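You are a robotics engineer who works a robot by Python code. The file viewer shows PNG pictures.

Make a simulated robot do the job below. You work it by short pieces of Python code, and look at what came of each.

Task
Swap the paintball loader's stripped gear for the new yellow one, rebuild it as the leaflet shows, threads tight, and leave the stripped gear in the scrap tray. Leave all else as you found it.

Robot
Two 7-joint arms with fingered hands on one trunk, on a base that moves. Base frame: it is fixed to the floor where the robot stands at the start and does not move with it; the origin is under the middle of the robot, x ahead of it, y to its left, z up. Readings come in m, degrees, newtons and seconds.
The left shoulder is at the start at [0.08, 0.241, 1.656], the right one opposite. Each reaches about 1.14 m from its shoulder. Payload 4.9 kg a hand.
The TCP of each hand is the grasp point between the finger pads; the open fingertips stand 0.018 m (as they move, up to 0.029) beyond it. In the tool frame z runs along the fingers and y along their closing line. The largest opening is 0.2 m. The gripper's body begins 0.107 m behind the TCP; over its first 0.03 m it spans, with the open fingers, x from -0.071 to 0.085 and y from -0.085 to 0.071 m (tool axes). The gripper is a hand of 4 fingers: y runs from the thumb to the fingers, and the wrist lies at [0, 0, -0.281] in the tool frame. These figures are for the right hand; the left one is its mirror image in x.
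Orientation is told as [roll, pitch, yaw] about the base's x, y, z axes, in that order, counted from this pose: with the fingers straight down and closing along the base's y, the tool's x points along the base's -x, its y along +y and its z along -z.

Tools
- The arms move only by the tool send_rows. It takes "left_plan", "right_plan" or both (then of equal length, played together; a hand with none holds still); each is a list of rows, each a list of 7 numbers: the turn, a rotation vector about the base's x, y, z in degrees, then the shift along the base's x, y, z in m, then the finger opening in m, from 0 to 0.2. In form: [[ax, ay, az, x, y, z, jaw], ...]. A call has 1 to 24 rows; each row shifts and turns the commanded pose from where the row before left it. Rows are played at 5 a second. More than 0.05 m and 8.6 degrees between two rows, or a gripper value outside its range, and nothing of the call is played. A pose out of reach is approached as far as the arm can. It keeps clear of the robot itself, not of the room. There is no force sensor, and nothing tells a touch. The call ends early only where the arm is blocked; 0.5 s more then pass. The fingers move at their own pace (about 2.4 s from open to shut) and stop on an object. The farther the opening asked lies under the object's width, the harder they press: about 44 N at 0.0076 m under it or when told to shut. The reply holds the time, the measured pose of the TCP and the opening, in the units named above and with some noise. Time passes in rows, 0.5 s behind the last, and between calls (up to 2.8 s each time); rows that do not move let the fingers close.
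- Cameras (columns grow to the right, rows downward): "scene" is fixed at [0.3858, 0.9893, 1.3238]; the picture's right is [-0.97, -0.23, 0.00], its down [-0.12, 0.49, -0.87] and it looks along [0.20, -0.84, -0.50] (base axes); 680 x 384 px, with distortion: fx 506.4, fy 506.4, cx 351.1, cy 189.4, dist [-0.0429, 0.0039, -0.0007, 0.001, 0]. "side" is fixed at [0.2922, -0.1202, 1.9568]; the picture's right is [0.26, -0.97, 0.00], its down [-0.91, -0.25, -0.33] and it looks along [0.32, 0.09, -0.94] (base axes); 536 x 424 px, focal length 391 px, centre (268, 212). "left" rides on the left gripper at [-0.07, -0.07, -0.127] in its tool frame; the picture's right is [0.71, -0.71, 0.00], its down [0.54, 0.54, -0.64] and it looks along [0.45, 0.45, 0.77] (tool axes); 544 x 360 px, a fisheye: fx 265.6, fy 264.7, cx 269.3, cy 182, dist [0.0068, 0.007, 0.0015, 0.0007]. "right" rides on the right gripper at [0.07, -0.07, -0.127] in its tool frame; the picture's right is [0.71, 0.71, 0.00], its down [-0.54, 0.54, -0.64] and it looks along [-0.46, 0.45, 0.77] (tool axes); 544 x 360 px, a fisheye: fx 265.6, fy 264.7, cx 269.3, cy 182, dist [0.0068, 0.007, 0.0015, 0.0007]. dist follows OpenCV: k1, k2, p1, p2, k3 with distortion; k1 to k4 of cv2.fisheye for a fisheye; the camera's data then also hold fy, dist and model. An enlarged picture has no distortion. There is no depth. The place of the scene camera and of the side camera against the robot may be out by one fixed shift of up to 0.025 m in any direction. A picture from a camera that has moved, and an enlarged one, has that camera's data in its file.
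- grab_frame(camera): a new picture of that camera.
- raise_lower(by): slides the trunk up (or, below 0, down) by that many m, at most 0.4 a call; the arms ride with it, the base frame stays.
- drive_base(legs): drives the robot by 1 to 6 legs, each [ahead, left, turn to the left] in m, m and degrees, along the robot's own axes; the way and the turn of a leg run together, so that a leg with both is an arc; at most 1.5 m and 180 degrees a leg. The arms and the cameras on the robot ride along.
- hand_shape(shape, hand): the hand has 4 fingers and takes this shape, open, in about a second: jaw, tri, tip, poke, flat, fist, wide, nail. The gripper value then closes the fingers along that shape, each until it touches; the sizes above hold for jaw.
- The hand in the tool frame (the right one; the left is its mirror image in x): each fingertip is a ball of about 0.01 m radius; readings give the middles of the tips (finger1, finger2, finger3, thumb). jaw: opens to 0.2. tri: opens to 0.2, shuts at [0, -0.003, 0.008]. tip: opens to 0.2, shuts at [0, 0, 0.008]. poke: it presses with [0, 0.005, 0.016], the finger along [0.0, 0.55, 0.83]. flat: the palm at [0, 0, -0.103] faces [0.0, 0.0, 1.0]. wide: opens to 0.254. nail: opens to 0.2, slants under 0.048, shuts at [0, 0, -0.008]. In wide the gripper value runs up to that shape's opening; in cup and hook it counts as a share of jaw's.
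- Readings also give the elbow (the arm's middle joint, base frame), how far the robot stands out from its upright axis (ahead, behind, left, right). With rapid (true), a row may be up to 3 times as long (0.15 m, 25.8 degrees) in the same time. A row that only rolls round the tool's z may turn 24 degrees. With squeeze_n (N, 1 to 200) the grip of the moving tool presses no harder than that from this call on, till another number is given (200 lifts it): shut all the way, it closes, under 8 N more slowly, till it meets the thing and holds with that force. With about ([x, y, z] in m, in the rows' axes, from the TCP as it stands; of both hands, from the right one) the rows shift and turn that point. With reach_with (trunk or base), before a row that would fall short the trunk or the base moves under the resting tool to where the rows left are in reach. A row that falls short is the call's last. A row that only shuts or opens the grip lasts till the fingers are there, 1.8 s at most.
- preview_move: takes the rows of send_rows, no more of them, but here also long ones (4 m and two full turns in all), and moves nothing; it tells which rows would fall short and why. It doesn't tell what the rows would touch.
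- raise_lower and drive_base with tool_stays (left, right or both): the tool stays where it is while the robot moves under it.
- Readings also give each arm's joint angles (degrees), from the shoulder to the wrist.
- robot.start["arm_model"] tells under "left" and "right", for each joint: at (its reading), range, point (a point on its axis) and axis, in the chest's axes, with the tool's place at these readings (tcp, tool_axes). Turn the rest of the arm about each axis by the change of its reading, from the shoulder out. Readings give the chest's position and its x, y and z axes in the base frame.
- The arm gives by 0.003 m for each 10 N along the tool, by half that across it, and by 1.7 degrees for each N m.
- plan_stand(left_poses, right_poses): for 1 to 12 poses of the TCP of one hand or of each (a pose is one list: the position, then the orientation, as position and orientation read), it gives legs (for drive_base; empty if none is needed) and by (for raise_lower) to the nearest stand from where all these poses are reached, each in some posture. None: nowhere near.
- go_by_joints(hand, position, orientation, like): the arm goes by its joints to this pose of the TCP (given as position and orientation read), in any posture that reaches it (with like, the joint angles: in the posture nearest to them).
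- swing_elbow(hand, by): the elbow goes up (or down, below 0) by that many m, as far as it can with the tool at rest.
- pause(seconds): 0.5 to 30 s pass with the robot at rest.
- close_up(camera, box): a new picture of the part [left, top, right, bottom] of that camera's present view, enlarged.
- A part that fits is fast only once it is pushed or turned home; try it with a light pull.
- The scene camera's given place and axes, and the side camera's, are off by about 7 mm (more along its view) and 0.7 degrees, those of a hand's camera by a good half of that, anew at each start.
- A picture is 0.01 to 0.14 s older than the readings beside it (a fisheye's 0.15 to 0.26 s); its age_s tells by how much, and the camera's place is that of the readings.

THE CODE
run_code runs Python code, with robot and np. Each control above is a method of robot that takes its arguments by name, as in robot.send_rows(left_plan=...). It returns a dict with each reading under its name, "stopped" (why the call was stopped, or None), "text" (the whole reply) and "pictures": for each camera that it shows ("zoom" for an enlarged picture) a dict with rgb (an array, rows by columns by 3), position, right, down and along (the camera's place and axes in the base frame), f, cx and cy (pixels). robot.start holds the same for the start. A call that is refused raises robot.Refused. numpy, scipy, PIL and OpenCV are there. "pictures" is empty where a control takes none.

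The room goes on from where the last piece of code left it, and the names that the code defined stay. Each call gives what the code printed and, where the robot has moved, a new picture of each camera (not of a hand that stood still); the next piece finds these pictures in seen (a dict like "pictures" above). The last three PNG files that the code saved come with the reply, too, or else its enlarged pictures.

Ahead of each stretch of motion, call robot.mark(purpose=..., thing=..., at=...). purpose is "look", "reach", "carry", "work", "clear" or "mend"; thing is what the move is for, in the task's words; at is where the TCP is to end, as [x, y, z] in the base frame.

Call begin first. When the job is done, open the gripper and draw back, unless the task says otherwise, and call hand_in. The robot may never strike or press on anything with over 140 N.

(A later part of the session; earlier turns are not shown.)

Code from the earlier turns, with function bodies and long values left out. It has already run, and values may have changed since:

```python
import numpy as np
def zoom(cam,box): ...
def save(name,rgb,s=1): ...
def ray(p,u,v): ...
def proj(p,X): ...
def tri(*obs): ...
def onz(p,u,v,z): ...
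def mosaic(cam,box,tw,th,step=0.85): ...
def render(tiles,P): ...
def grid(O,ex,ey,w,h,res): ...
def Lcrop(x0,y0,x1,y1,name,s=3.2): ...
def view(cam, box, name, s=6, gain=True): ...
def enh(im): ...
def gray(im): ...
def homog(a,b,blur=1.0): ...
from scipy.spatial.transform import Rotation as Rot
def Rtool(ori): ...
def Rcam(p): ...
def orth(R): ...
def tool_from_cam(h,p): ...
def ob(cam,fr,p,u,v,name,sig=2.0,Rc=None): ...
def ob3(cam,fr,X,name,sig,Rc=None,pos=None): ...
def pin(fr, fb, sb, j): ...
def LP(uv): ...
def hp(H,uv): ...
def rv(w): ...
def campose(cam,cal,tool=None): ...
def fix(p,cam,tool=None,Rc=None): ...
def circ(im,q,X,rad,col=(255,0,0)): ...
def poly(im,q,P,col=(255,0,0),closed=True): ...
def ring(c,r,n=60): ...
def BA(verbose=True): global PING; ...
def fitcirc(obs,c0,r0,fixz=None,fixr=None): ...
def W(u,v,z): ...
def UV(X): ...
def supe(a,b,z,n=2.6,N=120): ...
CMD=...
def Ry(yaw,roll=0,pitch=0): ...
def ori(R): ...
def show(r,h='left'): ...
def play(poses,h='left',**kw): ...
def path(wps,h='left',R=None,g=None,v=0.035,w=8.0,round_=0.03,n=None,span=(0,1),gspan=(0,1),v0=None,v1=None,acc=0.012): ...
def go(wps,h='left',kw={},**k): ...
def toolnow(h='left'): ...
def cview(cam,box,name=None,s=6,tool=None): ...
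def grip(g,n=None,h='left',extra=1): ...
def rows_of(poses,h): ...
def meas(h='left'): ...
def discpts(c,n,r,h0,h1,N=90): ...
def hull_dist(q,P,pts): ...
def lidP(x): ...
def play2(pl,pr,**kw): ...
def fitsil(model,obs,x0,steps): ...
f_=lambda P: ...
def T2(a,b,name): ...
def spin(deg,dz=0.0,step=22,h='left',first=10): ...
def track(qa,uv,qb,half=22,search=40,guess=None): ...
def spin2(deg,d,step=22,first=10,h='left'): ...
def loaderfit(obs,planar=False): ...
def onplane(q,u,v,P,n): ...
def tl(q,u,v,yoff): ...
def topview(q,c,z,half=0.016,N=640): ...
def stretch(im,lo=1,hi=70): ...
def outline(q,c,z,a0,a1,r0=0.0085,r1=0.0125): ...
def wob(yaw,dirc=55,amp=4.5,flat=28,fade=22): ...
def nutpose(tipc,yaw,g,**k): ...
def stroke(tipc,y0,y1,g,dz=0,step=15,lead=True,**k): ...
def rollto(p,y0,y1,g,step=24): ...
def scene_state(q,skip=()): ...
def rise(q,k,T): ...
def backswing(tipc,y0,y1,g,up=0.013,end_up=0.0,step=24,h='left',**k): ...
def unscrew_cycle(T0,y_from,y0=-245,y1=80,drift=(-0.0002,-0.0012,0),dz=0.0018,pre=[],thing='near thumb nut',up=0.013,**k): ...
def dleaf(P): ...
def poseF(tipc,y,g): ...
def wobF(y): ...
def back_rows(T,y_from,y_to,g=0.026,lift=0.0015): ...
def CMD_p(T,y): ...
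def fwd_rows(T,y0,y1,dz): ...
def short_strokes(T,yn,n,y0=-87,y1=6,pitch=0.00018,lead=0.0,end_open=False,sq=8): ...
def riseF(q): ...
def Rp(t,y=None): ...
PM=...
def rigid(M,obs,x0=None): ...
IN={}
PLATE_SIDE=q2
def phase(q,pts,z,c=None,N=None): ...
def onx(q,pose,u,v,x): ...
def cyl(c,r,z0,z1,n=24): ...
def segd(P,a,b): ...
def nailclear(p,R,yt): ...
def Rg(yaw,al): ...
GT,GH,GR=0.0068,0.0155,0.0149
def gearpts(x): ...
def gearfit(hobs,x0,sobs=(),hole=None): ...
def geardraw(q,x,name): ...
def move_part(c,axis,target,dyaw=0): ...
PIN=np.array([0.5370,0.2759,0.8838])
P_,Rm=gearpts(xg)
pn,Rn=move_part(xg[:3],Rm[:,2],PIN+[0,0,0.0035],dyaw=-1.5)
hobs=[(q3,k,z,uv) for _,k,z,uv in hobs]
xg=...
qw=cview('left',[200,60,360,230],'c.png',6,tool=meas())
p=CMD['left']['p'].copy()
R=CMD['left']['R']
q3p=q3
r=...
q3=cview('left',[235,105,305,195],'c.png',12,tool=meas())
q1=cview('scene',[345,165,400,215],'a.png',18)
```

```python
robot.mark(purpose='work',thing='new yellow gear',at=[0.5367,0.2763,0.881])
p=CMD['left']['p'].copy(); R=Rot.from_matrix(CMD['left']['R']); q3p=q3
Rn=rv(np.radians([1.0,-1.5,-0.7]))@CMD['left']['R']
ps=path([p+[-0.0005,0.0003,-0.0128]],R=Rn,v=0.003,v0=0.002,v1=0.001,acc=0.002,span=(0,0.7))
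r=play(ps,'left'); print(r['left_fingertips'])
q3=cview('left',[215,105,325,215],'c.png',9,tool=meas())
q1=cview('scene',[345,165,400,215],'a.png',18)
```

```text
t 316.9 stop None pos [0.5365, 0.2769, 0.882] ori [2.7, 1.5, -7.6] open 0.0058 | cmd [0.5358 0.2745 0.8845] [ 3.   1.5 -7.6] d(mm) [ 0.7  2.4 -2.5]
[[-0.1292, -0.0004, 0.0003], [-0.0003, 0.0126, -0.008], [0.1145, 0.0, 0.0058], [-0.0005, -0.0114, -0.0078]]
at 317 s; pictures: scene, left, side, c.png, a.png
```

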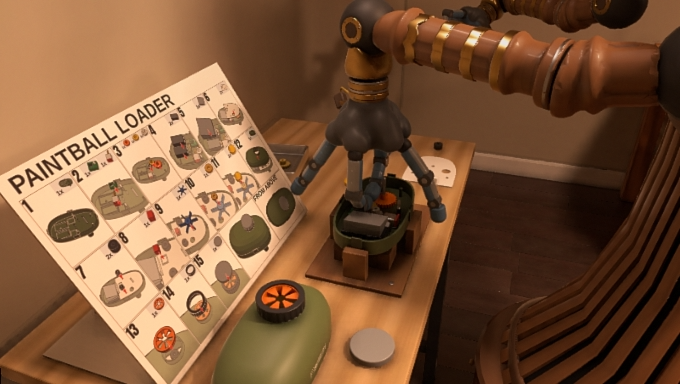

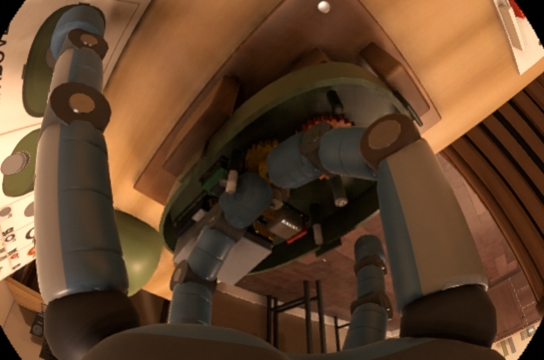

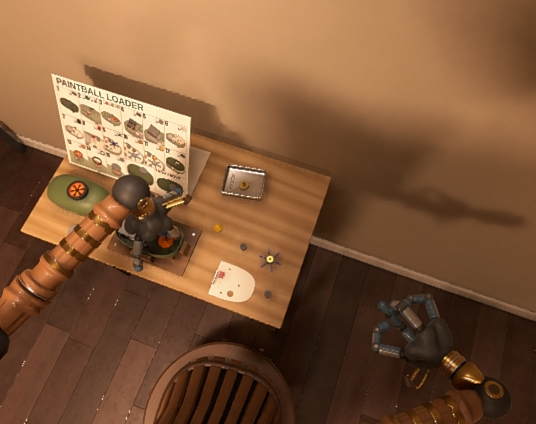

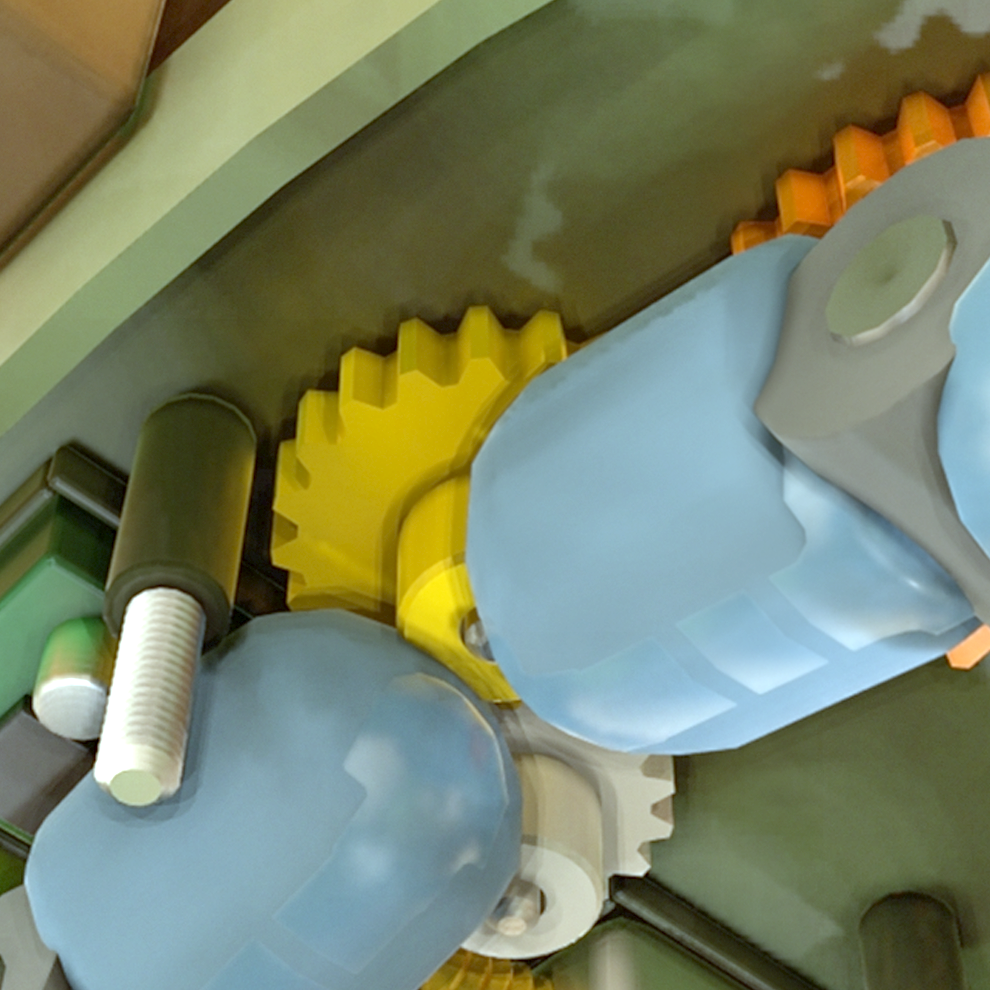

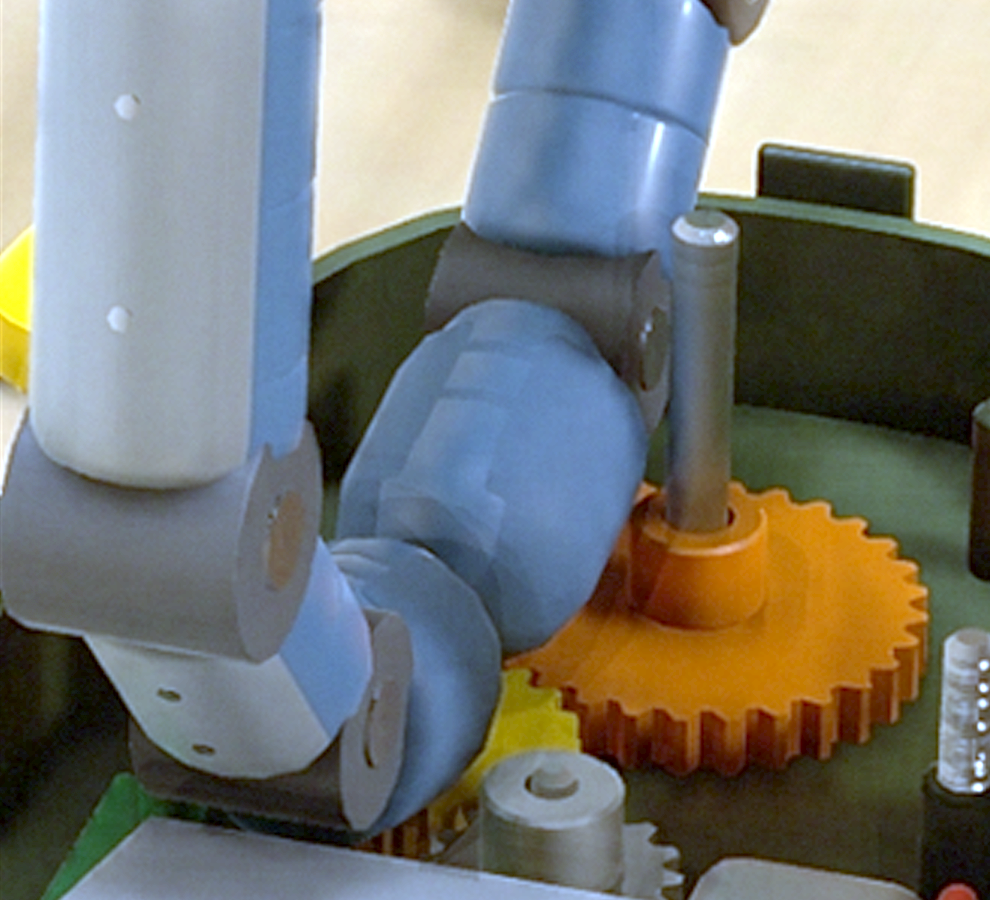

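```python
p=CMD['left']['p'].copy(); R=CMD['left']['R']
r=play([(p+[0,0,-0.0017],R,0.0),(p+[0,0,-0.0017],R,0.0)],'left')
robot.mark(purpose='clear',thing='new yellow gear',at=[0.535,0.27,0.94])
r=play([(p+[0,0,0.0008],R,0.0),(p+[0,0,0.0008],R,0.015)],'left'); print(r['left_fingertips'])
r=go([[p[0],p[1],0.945]],R=Ry(-5.5),v=0.02,v0=0.003,v1=0.008,acc=0.005,span=(0.5,1))
q3=cview('left',[235,95,315,185],'c.png',11,tool=meas())
q1=cview('scene',[345,172,410,222],'a.png',16)
```

```text
t 317.3 stop None pos [0.5365, 0.2768, 0.8817] ori [2.7, 1.5, -7.6] open 0.0063 | cmd [0.5358 0.2745 0.8828] [ 3.   1.5 -7.6] d(mm) [ 0.7  2.3 -1.1]
t 318.9 stop None pos [0.5365, 0.2773, 0.881] ori [2.8, 1.6, -7.6] open 0.0155 | cmd [0.5358 0.2745 0.8853] [ 3.   1.5 -7.6] d(mm) [ 0.7  2.8 -4.3]
[[-0.1389, -0.0006, -0.0072], [0.0, 0.0162, -0.0086], [0.137, 0.0002, -0.0057], [-0.0008, -0.0172, -0.0093]]
t 321.4 stop None pos [0.536, 0.2785, 0.9421] ori [-0.2, 0.4, -5.4] open 0.0143 | cmd [0.5358 0.2745 0.945 ] [ 0.   0.  -5.5] d(mm) [ 0.2  4.  -2.9]
at 321 s; pictures: scene, left, side, c.png, a.png
```

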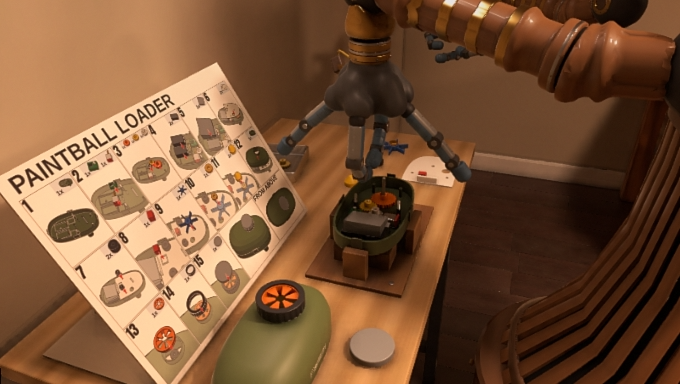

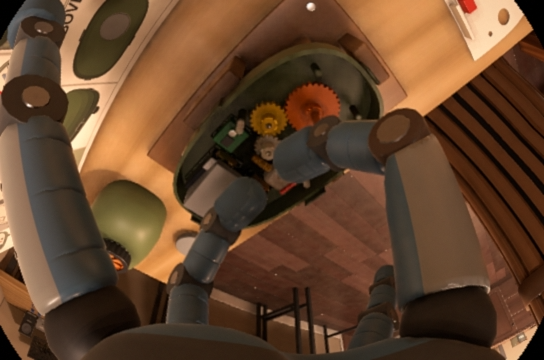

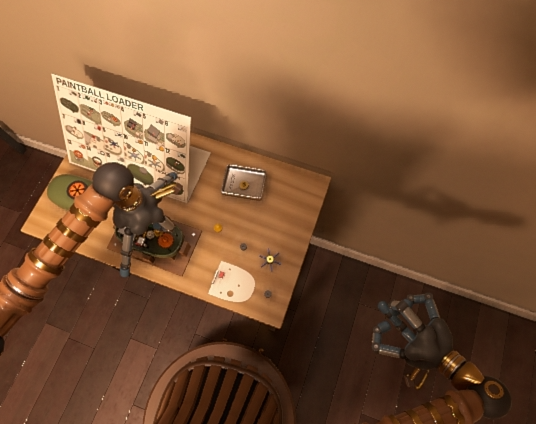

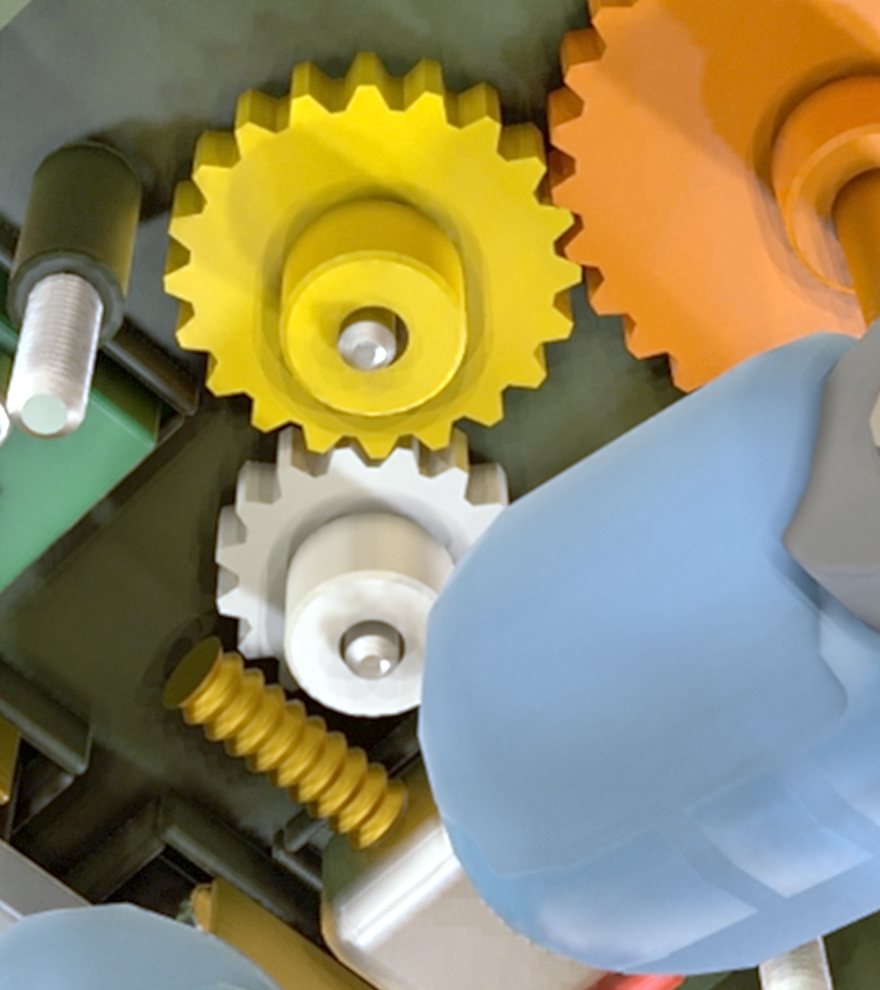

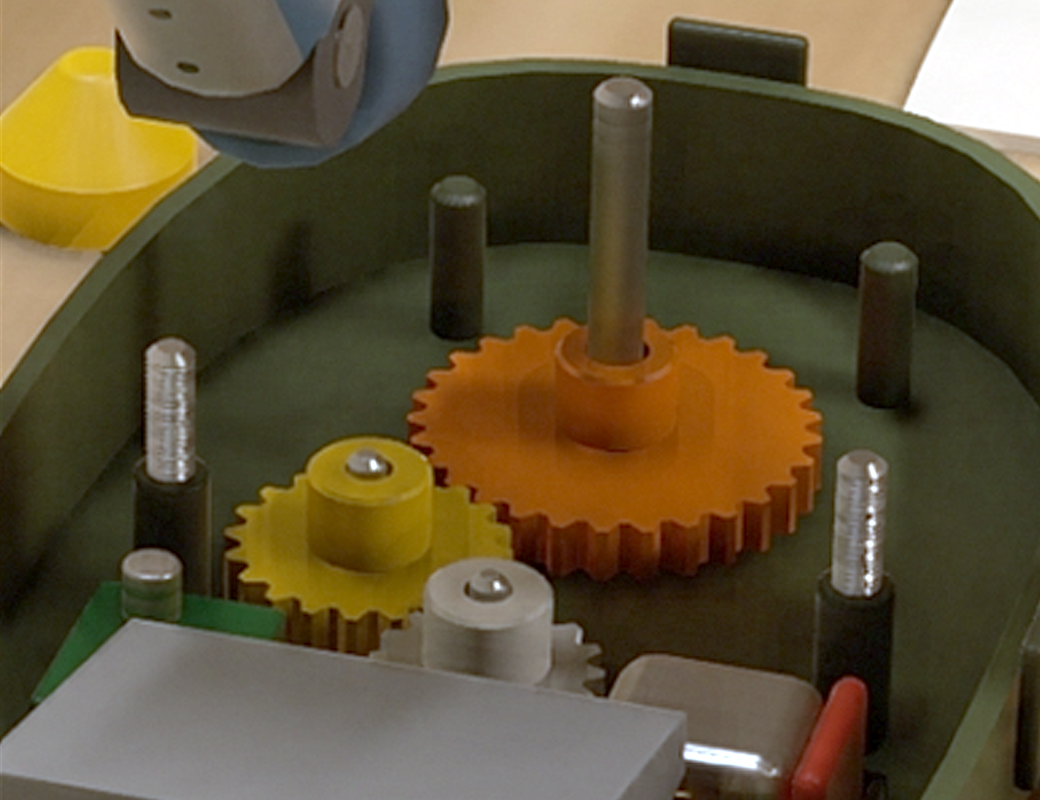

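```python
A7=q1
rb=np.array([onz(PLATE_SIDE,u,v,0.8345) for u,v in((423,721),(436,726),(390,842),(378,837))]); print(rb.round(4))
cFt,cNt=onz(PLATE_SIDE,461,640,0.8224),onz(PLATE_SIDE,344,932,0.8224); YP=np.degrees(np.arctan2(*(cFt-cNt)[1::-1])); print(cFt,cNt,YP)
ev=(cFt-cNt)/np.linalg.norm(cFt-cNt); PT=rb.mean(0)-ev*0.0085; print(PT)
R_PK=Ry(YP)@rv(np.array([0,np.radians(-2.5),0]))
robot.mark(purpose='reach',thing='floor plate',at=[float(PT[0]),float(PT[1]),0.8305])
r=go([[0.46,0.11,0.945],[PT[0],PT[1]-0.003,0.91],[PT[0],PT[1]-0.003,0.853]],R=R_PK,g=0.018,v=0.035,v0=0.012,v1=0.004,round_=0.04,gspan=(0,0.1)); print(r['left_fingertips'])
q3=cview('left',[190,70,360,230],'c.png',6,tool=meas())
A8=cview('scene',[330,160,440,260],'a.png',10)
B8=cview('side',[100,195,210,280],'b.png',12)
```

```text
[[0.4776 0.0848 0.8345]
 [0.4771 0.0802 0.8345]
 [0.4374 0.0832 0.8345]
 [0.4379 0.0874 0.8345]]
[0.5086 0.083  0.8224] [0.4074 0.0909 0.8224] -4.488822595519938
[0.449  0.0846 0.8345]
t 323.8 stop None pos [0.45, 0.0838, 0.8492] ori [0.0, -2.3, -4.6] open 0.017 | cmd [0.449  0.0816 0.853 ] [-0.  -2.5 -4.5] d(mm) [ 1.   2.2 -3.8]
[[-0.1468, 0.0001, -0.0125], [-0.0006, 0.0179, -0.0079], [0.1455, -0.0003, -0.0125], [0.0002, -0.0187, -0.0081]]
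at 324 s; pictures: scene, left, side, c.png, a.png, b.png
```

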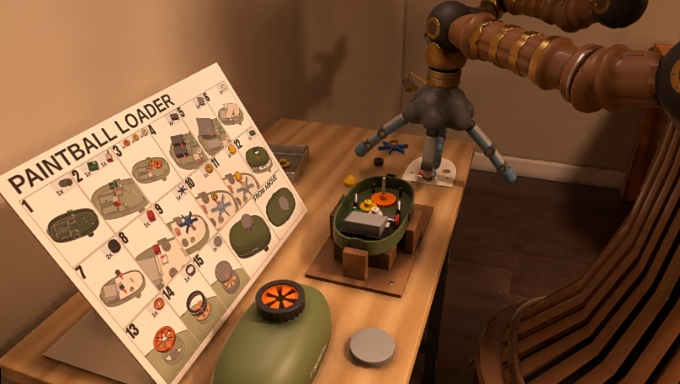

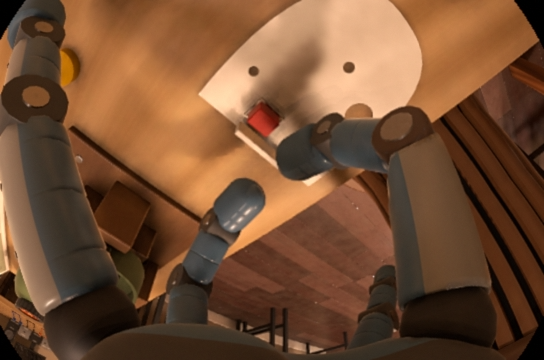

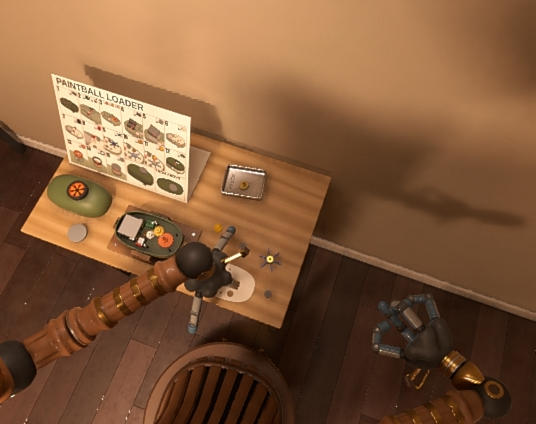

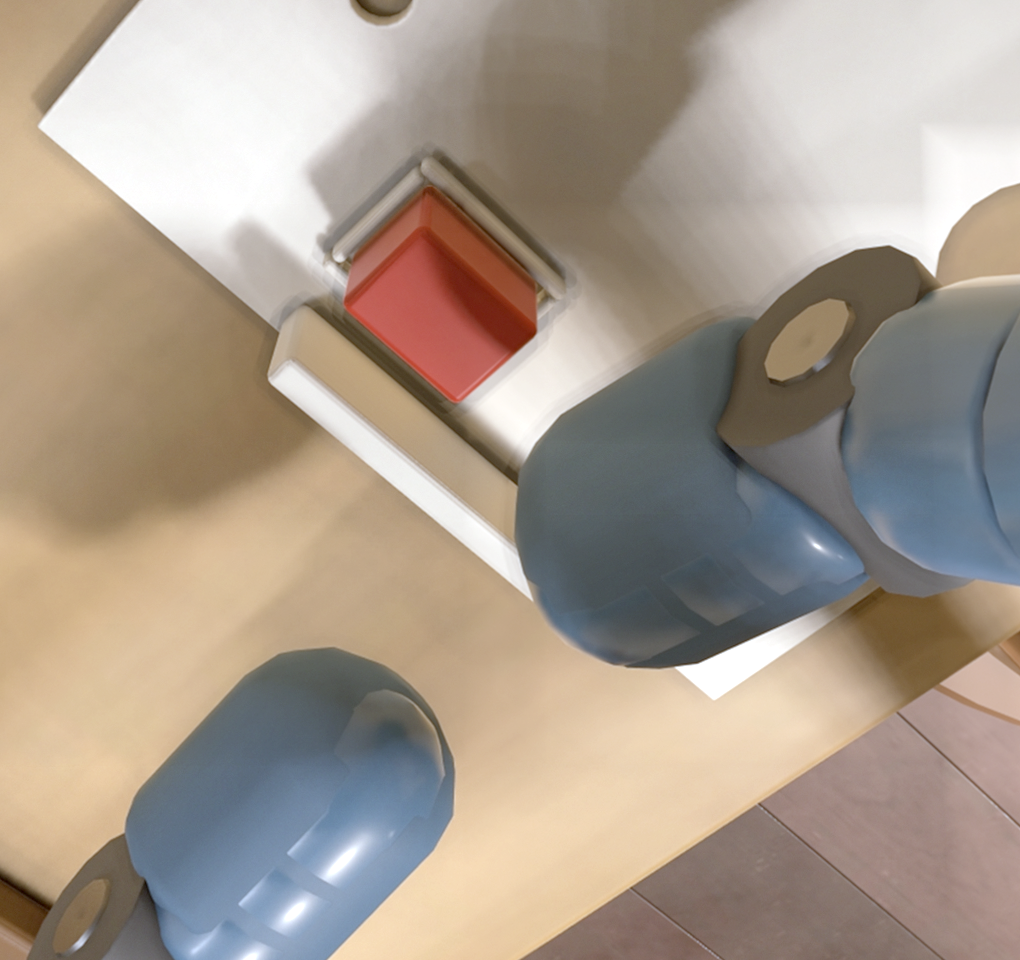

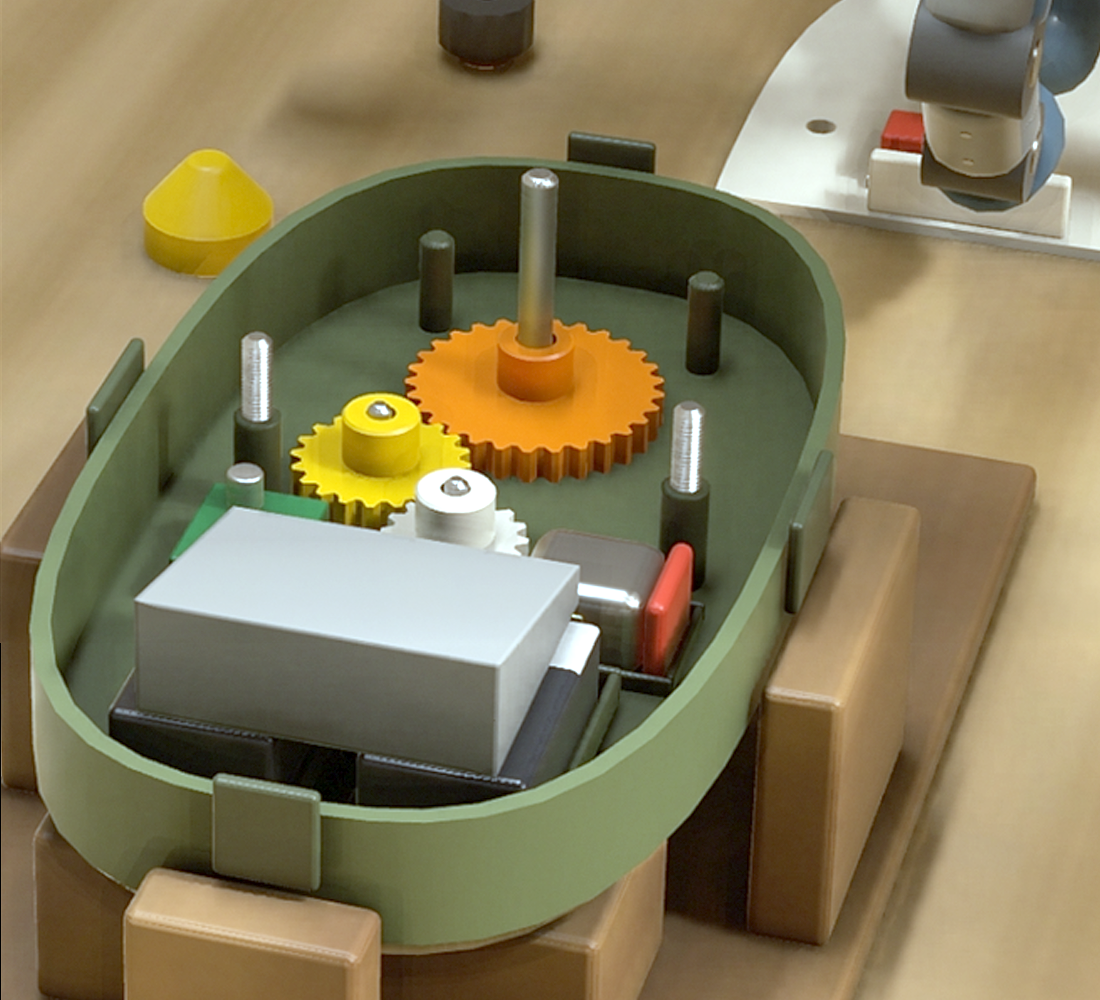

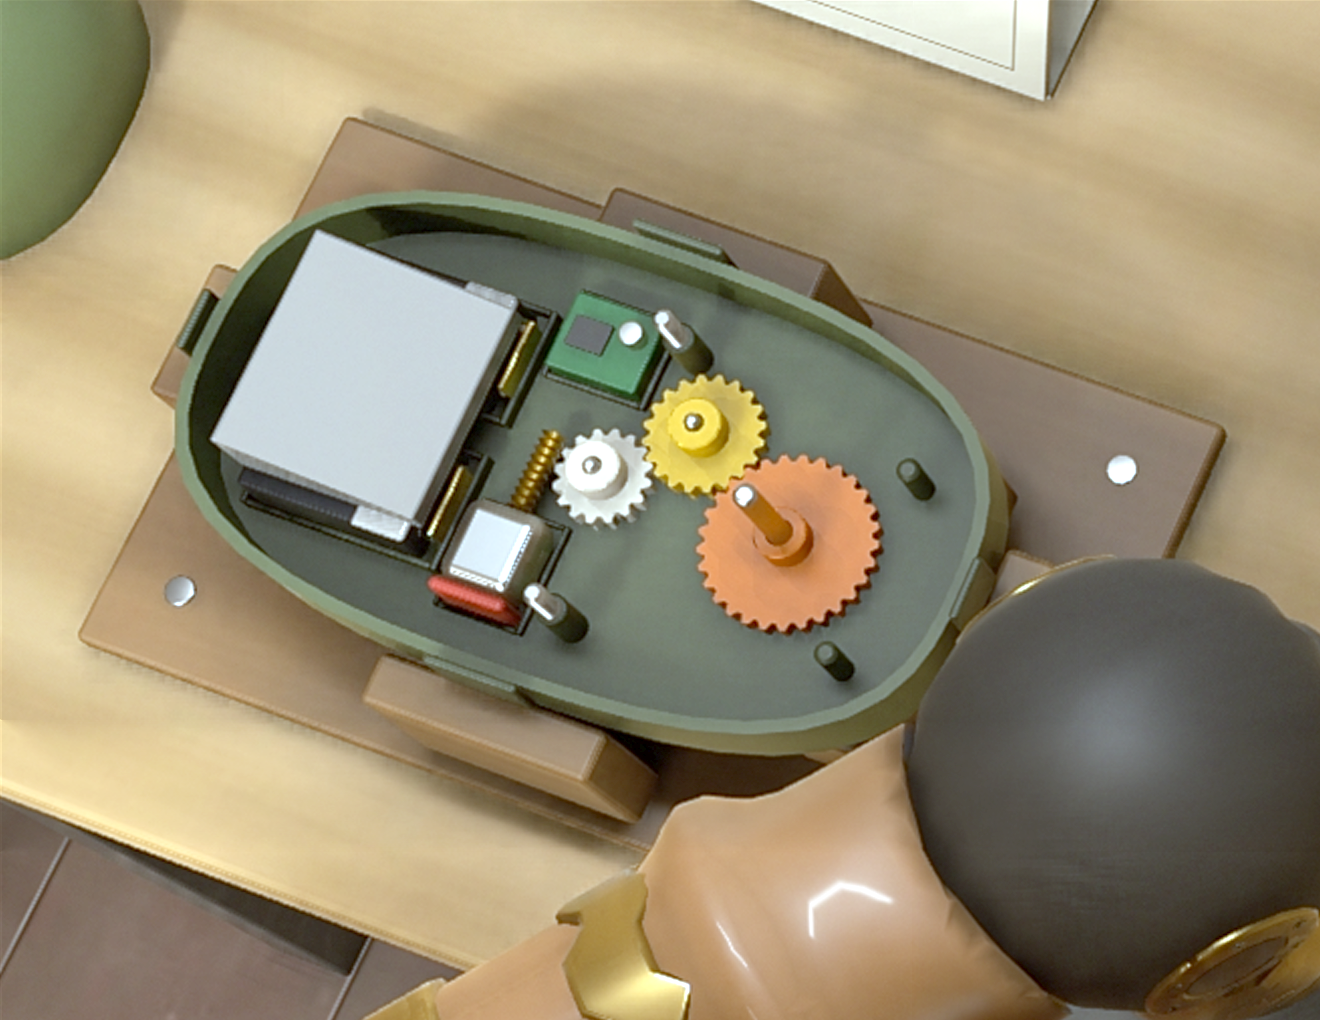

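```python
ST={k:tri((A8,*a),(B8,*b))[0] for k,a,b in (('hS',(540,177),(744,494)),('hF',(257,339),(663,318)),('hN',(688,407),(533,594)))}; print({k:v.round(4) for k,v in ST.items()})
a,b,c=[onz(q3,*uv,0.8345) for uv in((268,378),(290,360),(533,600))]; print(a,b,c)
ev2=(a-c)/np.linalg.norm(a-c); PT2=0.5*(a+b)-ev2*(0.0198+0.0085); p,R=meas(); print(PT2,p)
d=PT2-p; d[2]=0.8303-p[2]
PK=CMD['left']['p']+d
r=go([PK],v=0.008,v0=0.005,v1=0.0015,acc=0.003)
r=play([(PK,R_PK,0.0)]*3,'left',squeeze_n=15); print(r['left_fingertips'])
q3=cview('left',[150,0,450,230],'c.png',4,tool=meas())
```

```text
{'hS': array([0.5166, 0.2483, 0.9147]), 'hF': array([0.5558, 0.2873, 0.9006]), 'hN': array([0.4839, 0.2927, 0.9007])}
[0.4779 0.0838 0.8345] [0.4775 0.0808 0.8345] [0.4407 0.0867 0.8345]
[0.4495 0.0845 0.8345] [0.45   0.0838 0.8492]
t 324.9 stop None pos [0.4494, 0.0858, 0.8312] ori [-0.1, -2.3, -4.6] open 0.017 | cmd [0.4485 0.0823 0.8341] [-0.  -2.5 -4.5] d(mm) [ 0.9  3.5 -2.9]
t 326.8 stop None pos [0.4495, 0.0857, 0.8327] ori [-0.1, -2.3, -4.6] open 0.0002 | cmd [0.4485 0.0823 0.8341] [-0.  -2.5 -4.5] d(mm) [ 1.   3.4 -1.4]
[[-0.1253, 0.0001, 0.0027], [-0.0003, 0.0077, -0.0099], [0.1236, 0.0003, 0.0025], [-0.0007, -0.0096, -0.0083]]
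at 327 s; pictures: scene, left, side, c.png
```

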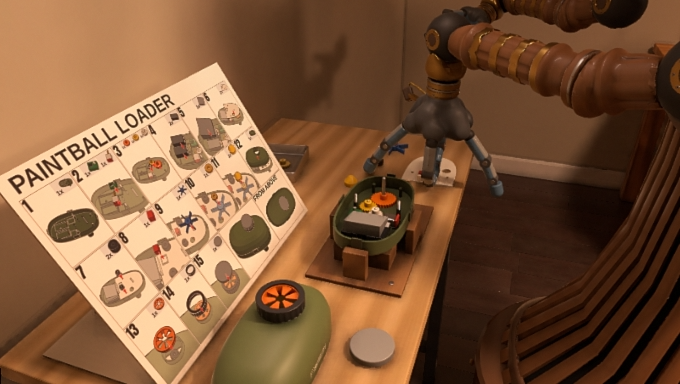

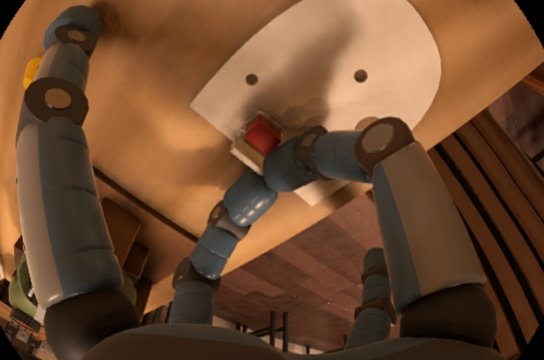

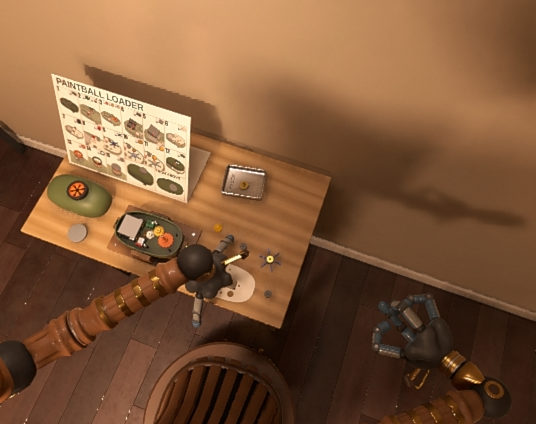

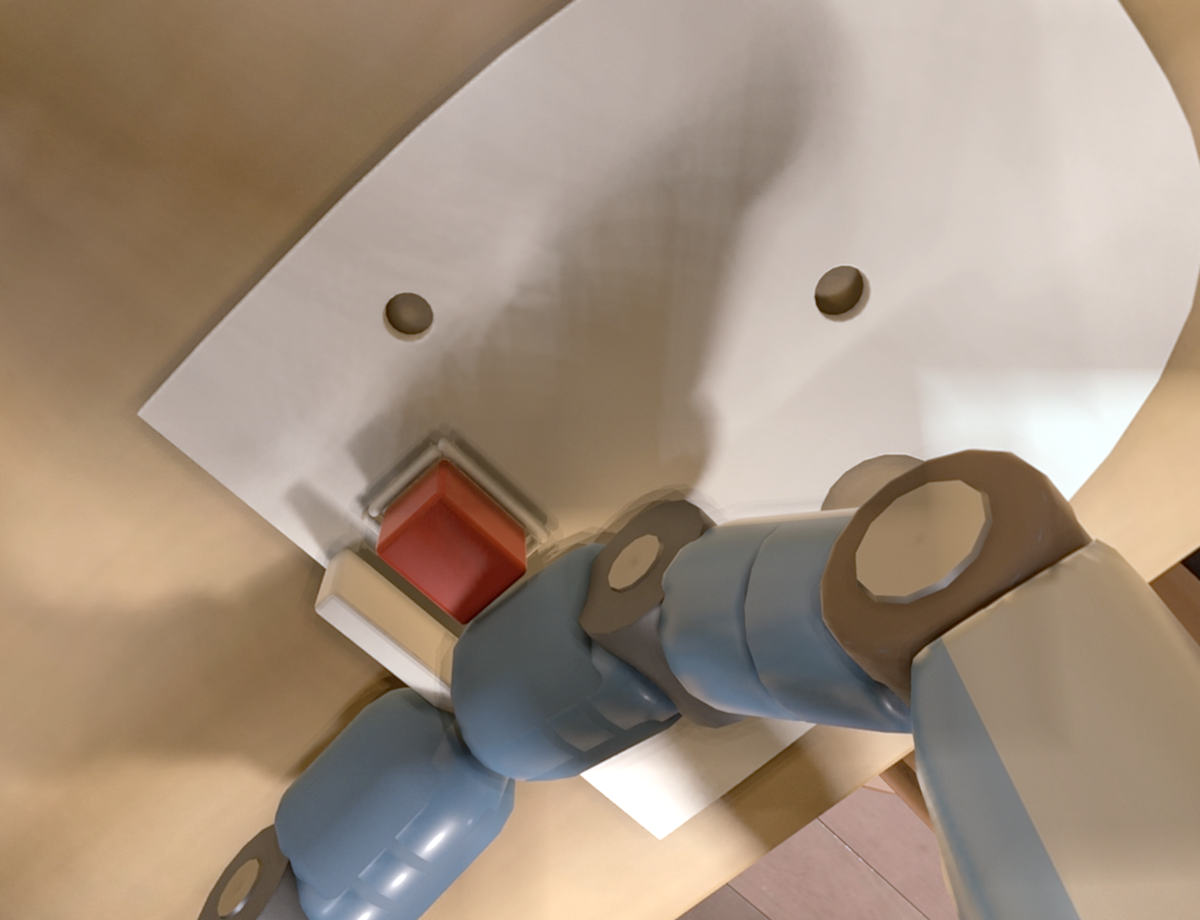

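```python
robot.mark(purpose='carry',thing='floor plate',at=[0.514,0.321,0.898])
def Rpp(t,roll=-2.5,y=None): return Rp(t,YP if y is None else y)@rv(np.array([0,np.radians(roll),0]))
r=play([(PK+[0,0,z],Rpp(t),0.0) for z,t in ((0.001,1.5),(0.0025,3.5),(0.005,5.5),(0.009,7.5),(0.014,8.5),(0.02,8.5))],'left'); print(r['left_fingertips'])
q3=cview('left',[150,0,450,230],'c.png',4,tool=meas())
q1=cview('scene',[380,120,470,200],'a.png',11)
```

```text
t 328.6 stop None pos [0.4494, 0.086, 0.851] ori [-8.4, -2.2, -3.9] open 0.0001 | cmd [0.4485 0.0823 0.8541] [-8.5 -2.5 -4.1] d(mm) [ 0.9  3.7 -3.1]
[[-0.1167, 0.0003, 0.0069], [-0.0003, 0.0077, -0.0099], [0.1157, 0.0008, 0.0064], [-0.0007, -0.0096, -0.0083]]
at 329 s; pictures: scene, left, side, c.png, a.png
```

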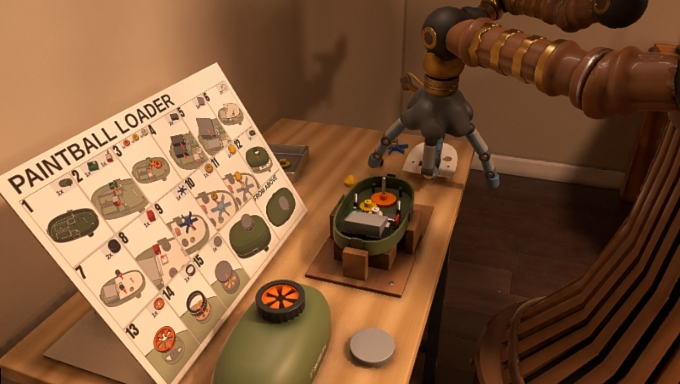

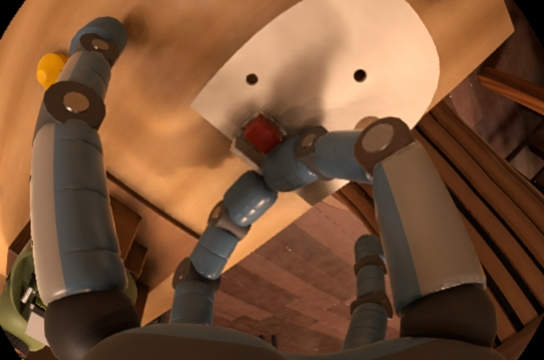

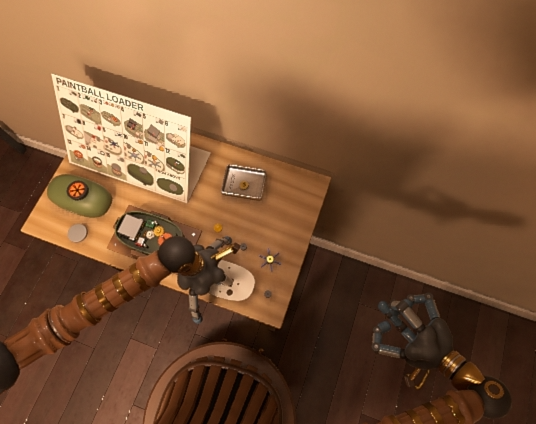

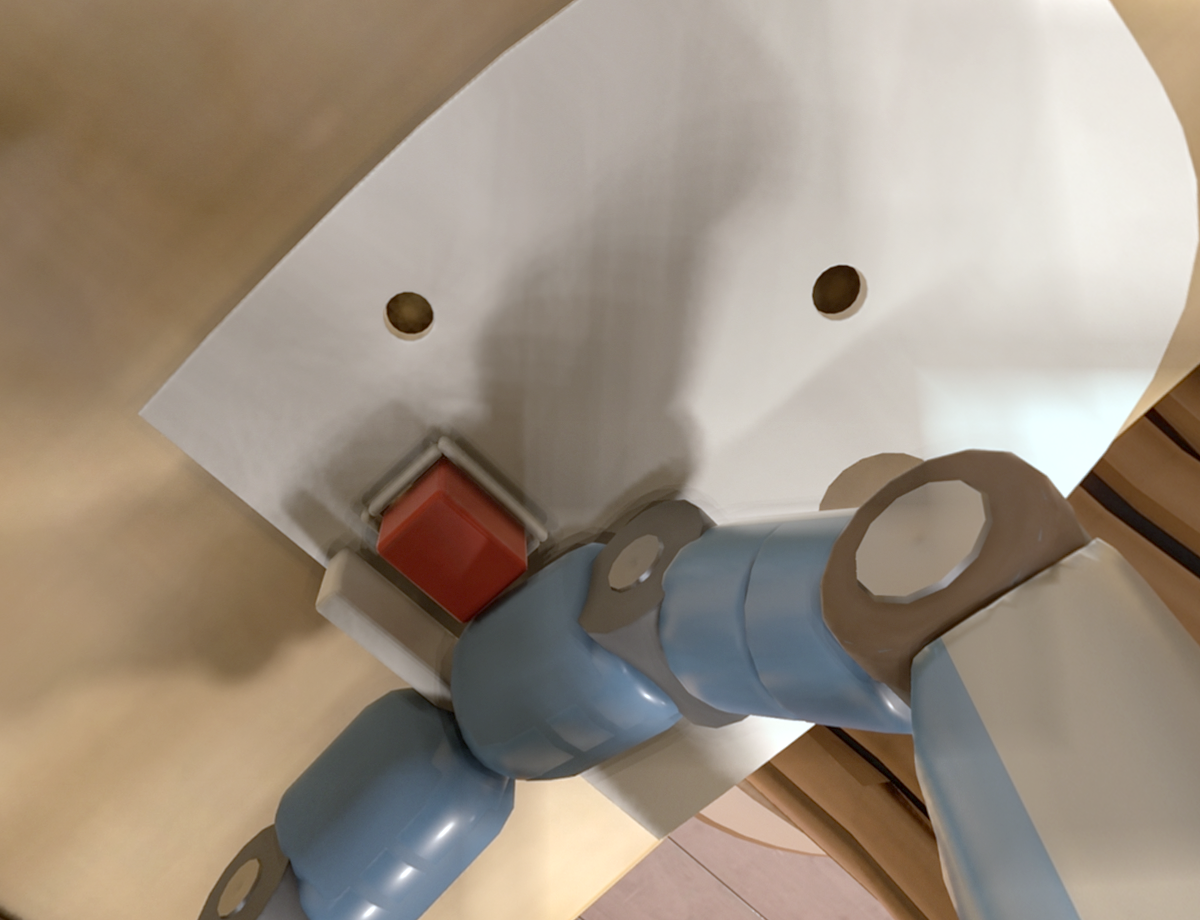

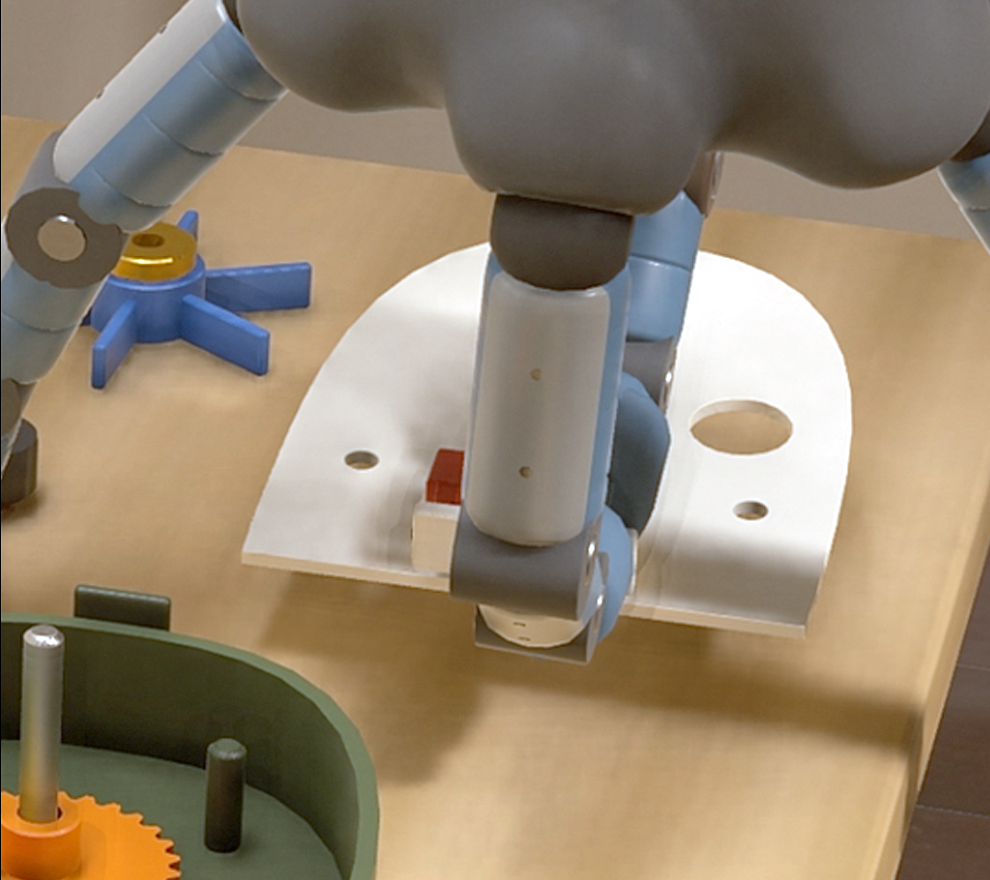

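```python
x0=np.r_[-0.065,-0.235,-0.045,np.radians([-8,0,0])]
TP_,xp=rigid(PM,[(q1,'cF',(242,553)),(q1,'cN',(805,627)),(q1,'hF',(361,460)),(q1,'hN',(750,510)),(q1,'big',(741,426)),(q3,'cF',(139,413)),(q3,'cN',(659,839)),(q3,'hF',(409,316)),(q3,'hS',(839,292))],x0)
def plate_target(TP_,zt,ST=ST):
    """command pose that lays the three holes over shaft and studs, plate top at zt"""
    A=np.array([TP_(PM[k]) for k in('hS','hF','hN')]); B=np.array([np.r_[ST[k][:2],zt] for k in('hS','hF','hN')])
    D,rs=Rot.align_vectors(B-B.mean(0),A-A.mean(0)); D=D.as_matrix(); pm=meas()[0]
    pn=B.mean(0)+D@(pm-A.mean(0)); print('turn',np.degrees(Rot.from_matrix(D).as_rotvec()).round(2),'hole error now mm',((A-B)*1000).round(1).tolist(),'fit',round(rs*1000,2))
    return CMD['left']['p']+(pn-pm),D@CMD['left']['R']
pn,Rn=plate_target(TP_,0.928); print(pn,ori(Rn))
p=CMD['left']['p'].copy()
r=go([[p[0]+0.004,p[1]+0.005,0.955],[pn[0]-0.005,pn[1]-0.03,0.957],[pn[0],pn[1],0.952],pn],R=Rn,v=0.028,span=(0.05,0.5),round_=0.035,v0=0.008,v1=0.003,acc=0.006); print(r['left_fingertips'])
q3=cview('left',[150,0,450,230],'c.png',4,tool=meas())
q1=cview('scene',[330,140,440,260],'a.png',9)
q2=cview('side',[100,195,210,280],'b.png',12)
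```

```text
shift mm [ -64.5 -235.3  -39.9] rot deg [-7.46  1.05  0.28] rms mm 0.27
turn [ 7.46 -1.06 -0.43] hole error now mm [[-64.3, -236.4, -73.4], [-64.8, -236.2, -79.3], [-64.7, -236.7, -78.6]] fit 0.26
[0.5134 0.3183 0.9371] [-0.9761 -2.9424 -4.9035]
t 332.7 stop None pos [0.5143, 0.3211, 0.9333] ori [-1.4, -2.9, -4.6] open 0.0001 | cmd [0.5134 0.3183 0.9371] [-1.  -2.9 -4.9] d(mm) [ 0.9  2.8 -3.8]
[[-0.1167, 0.0003, 0.0069], [-0.0003, 0.0077, -0.0099], [0.1157, 0.0008, 0.0064], [-0.0007, -0.0096, -0.0083]]
at 333 s; pictures: scene, left, side, c.png, a.png, b.png
```

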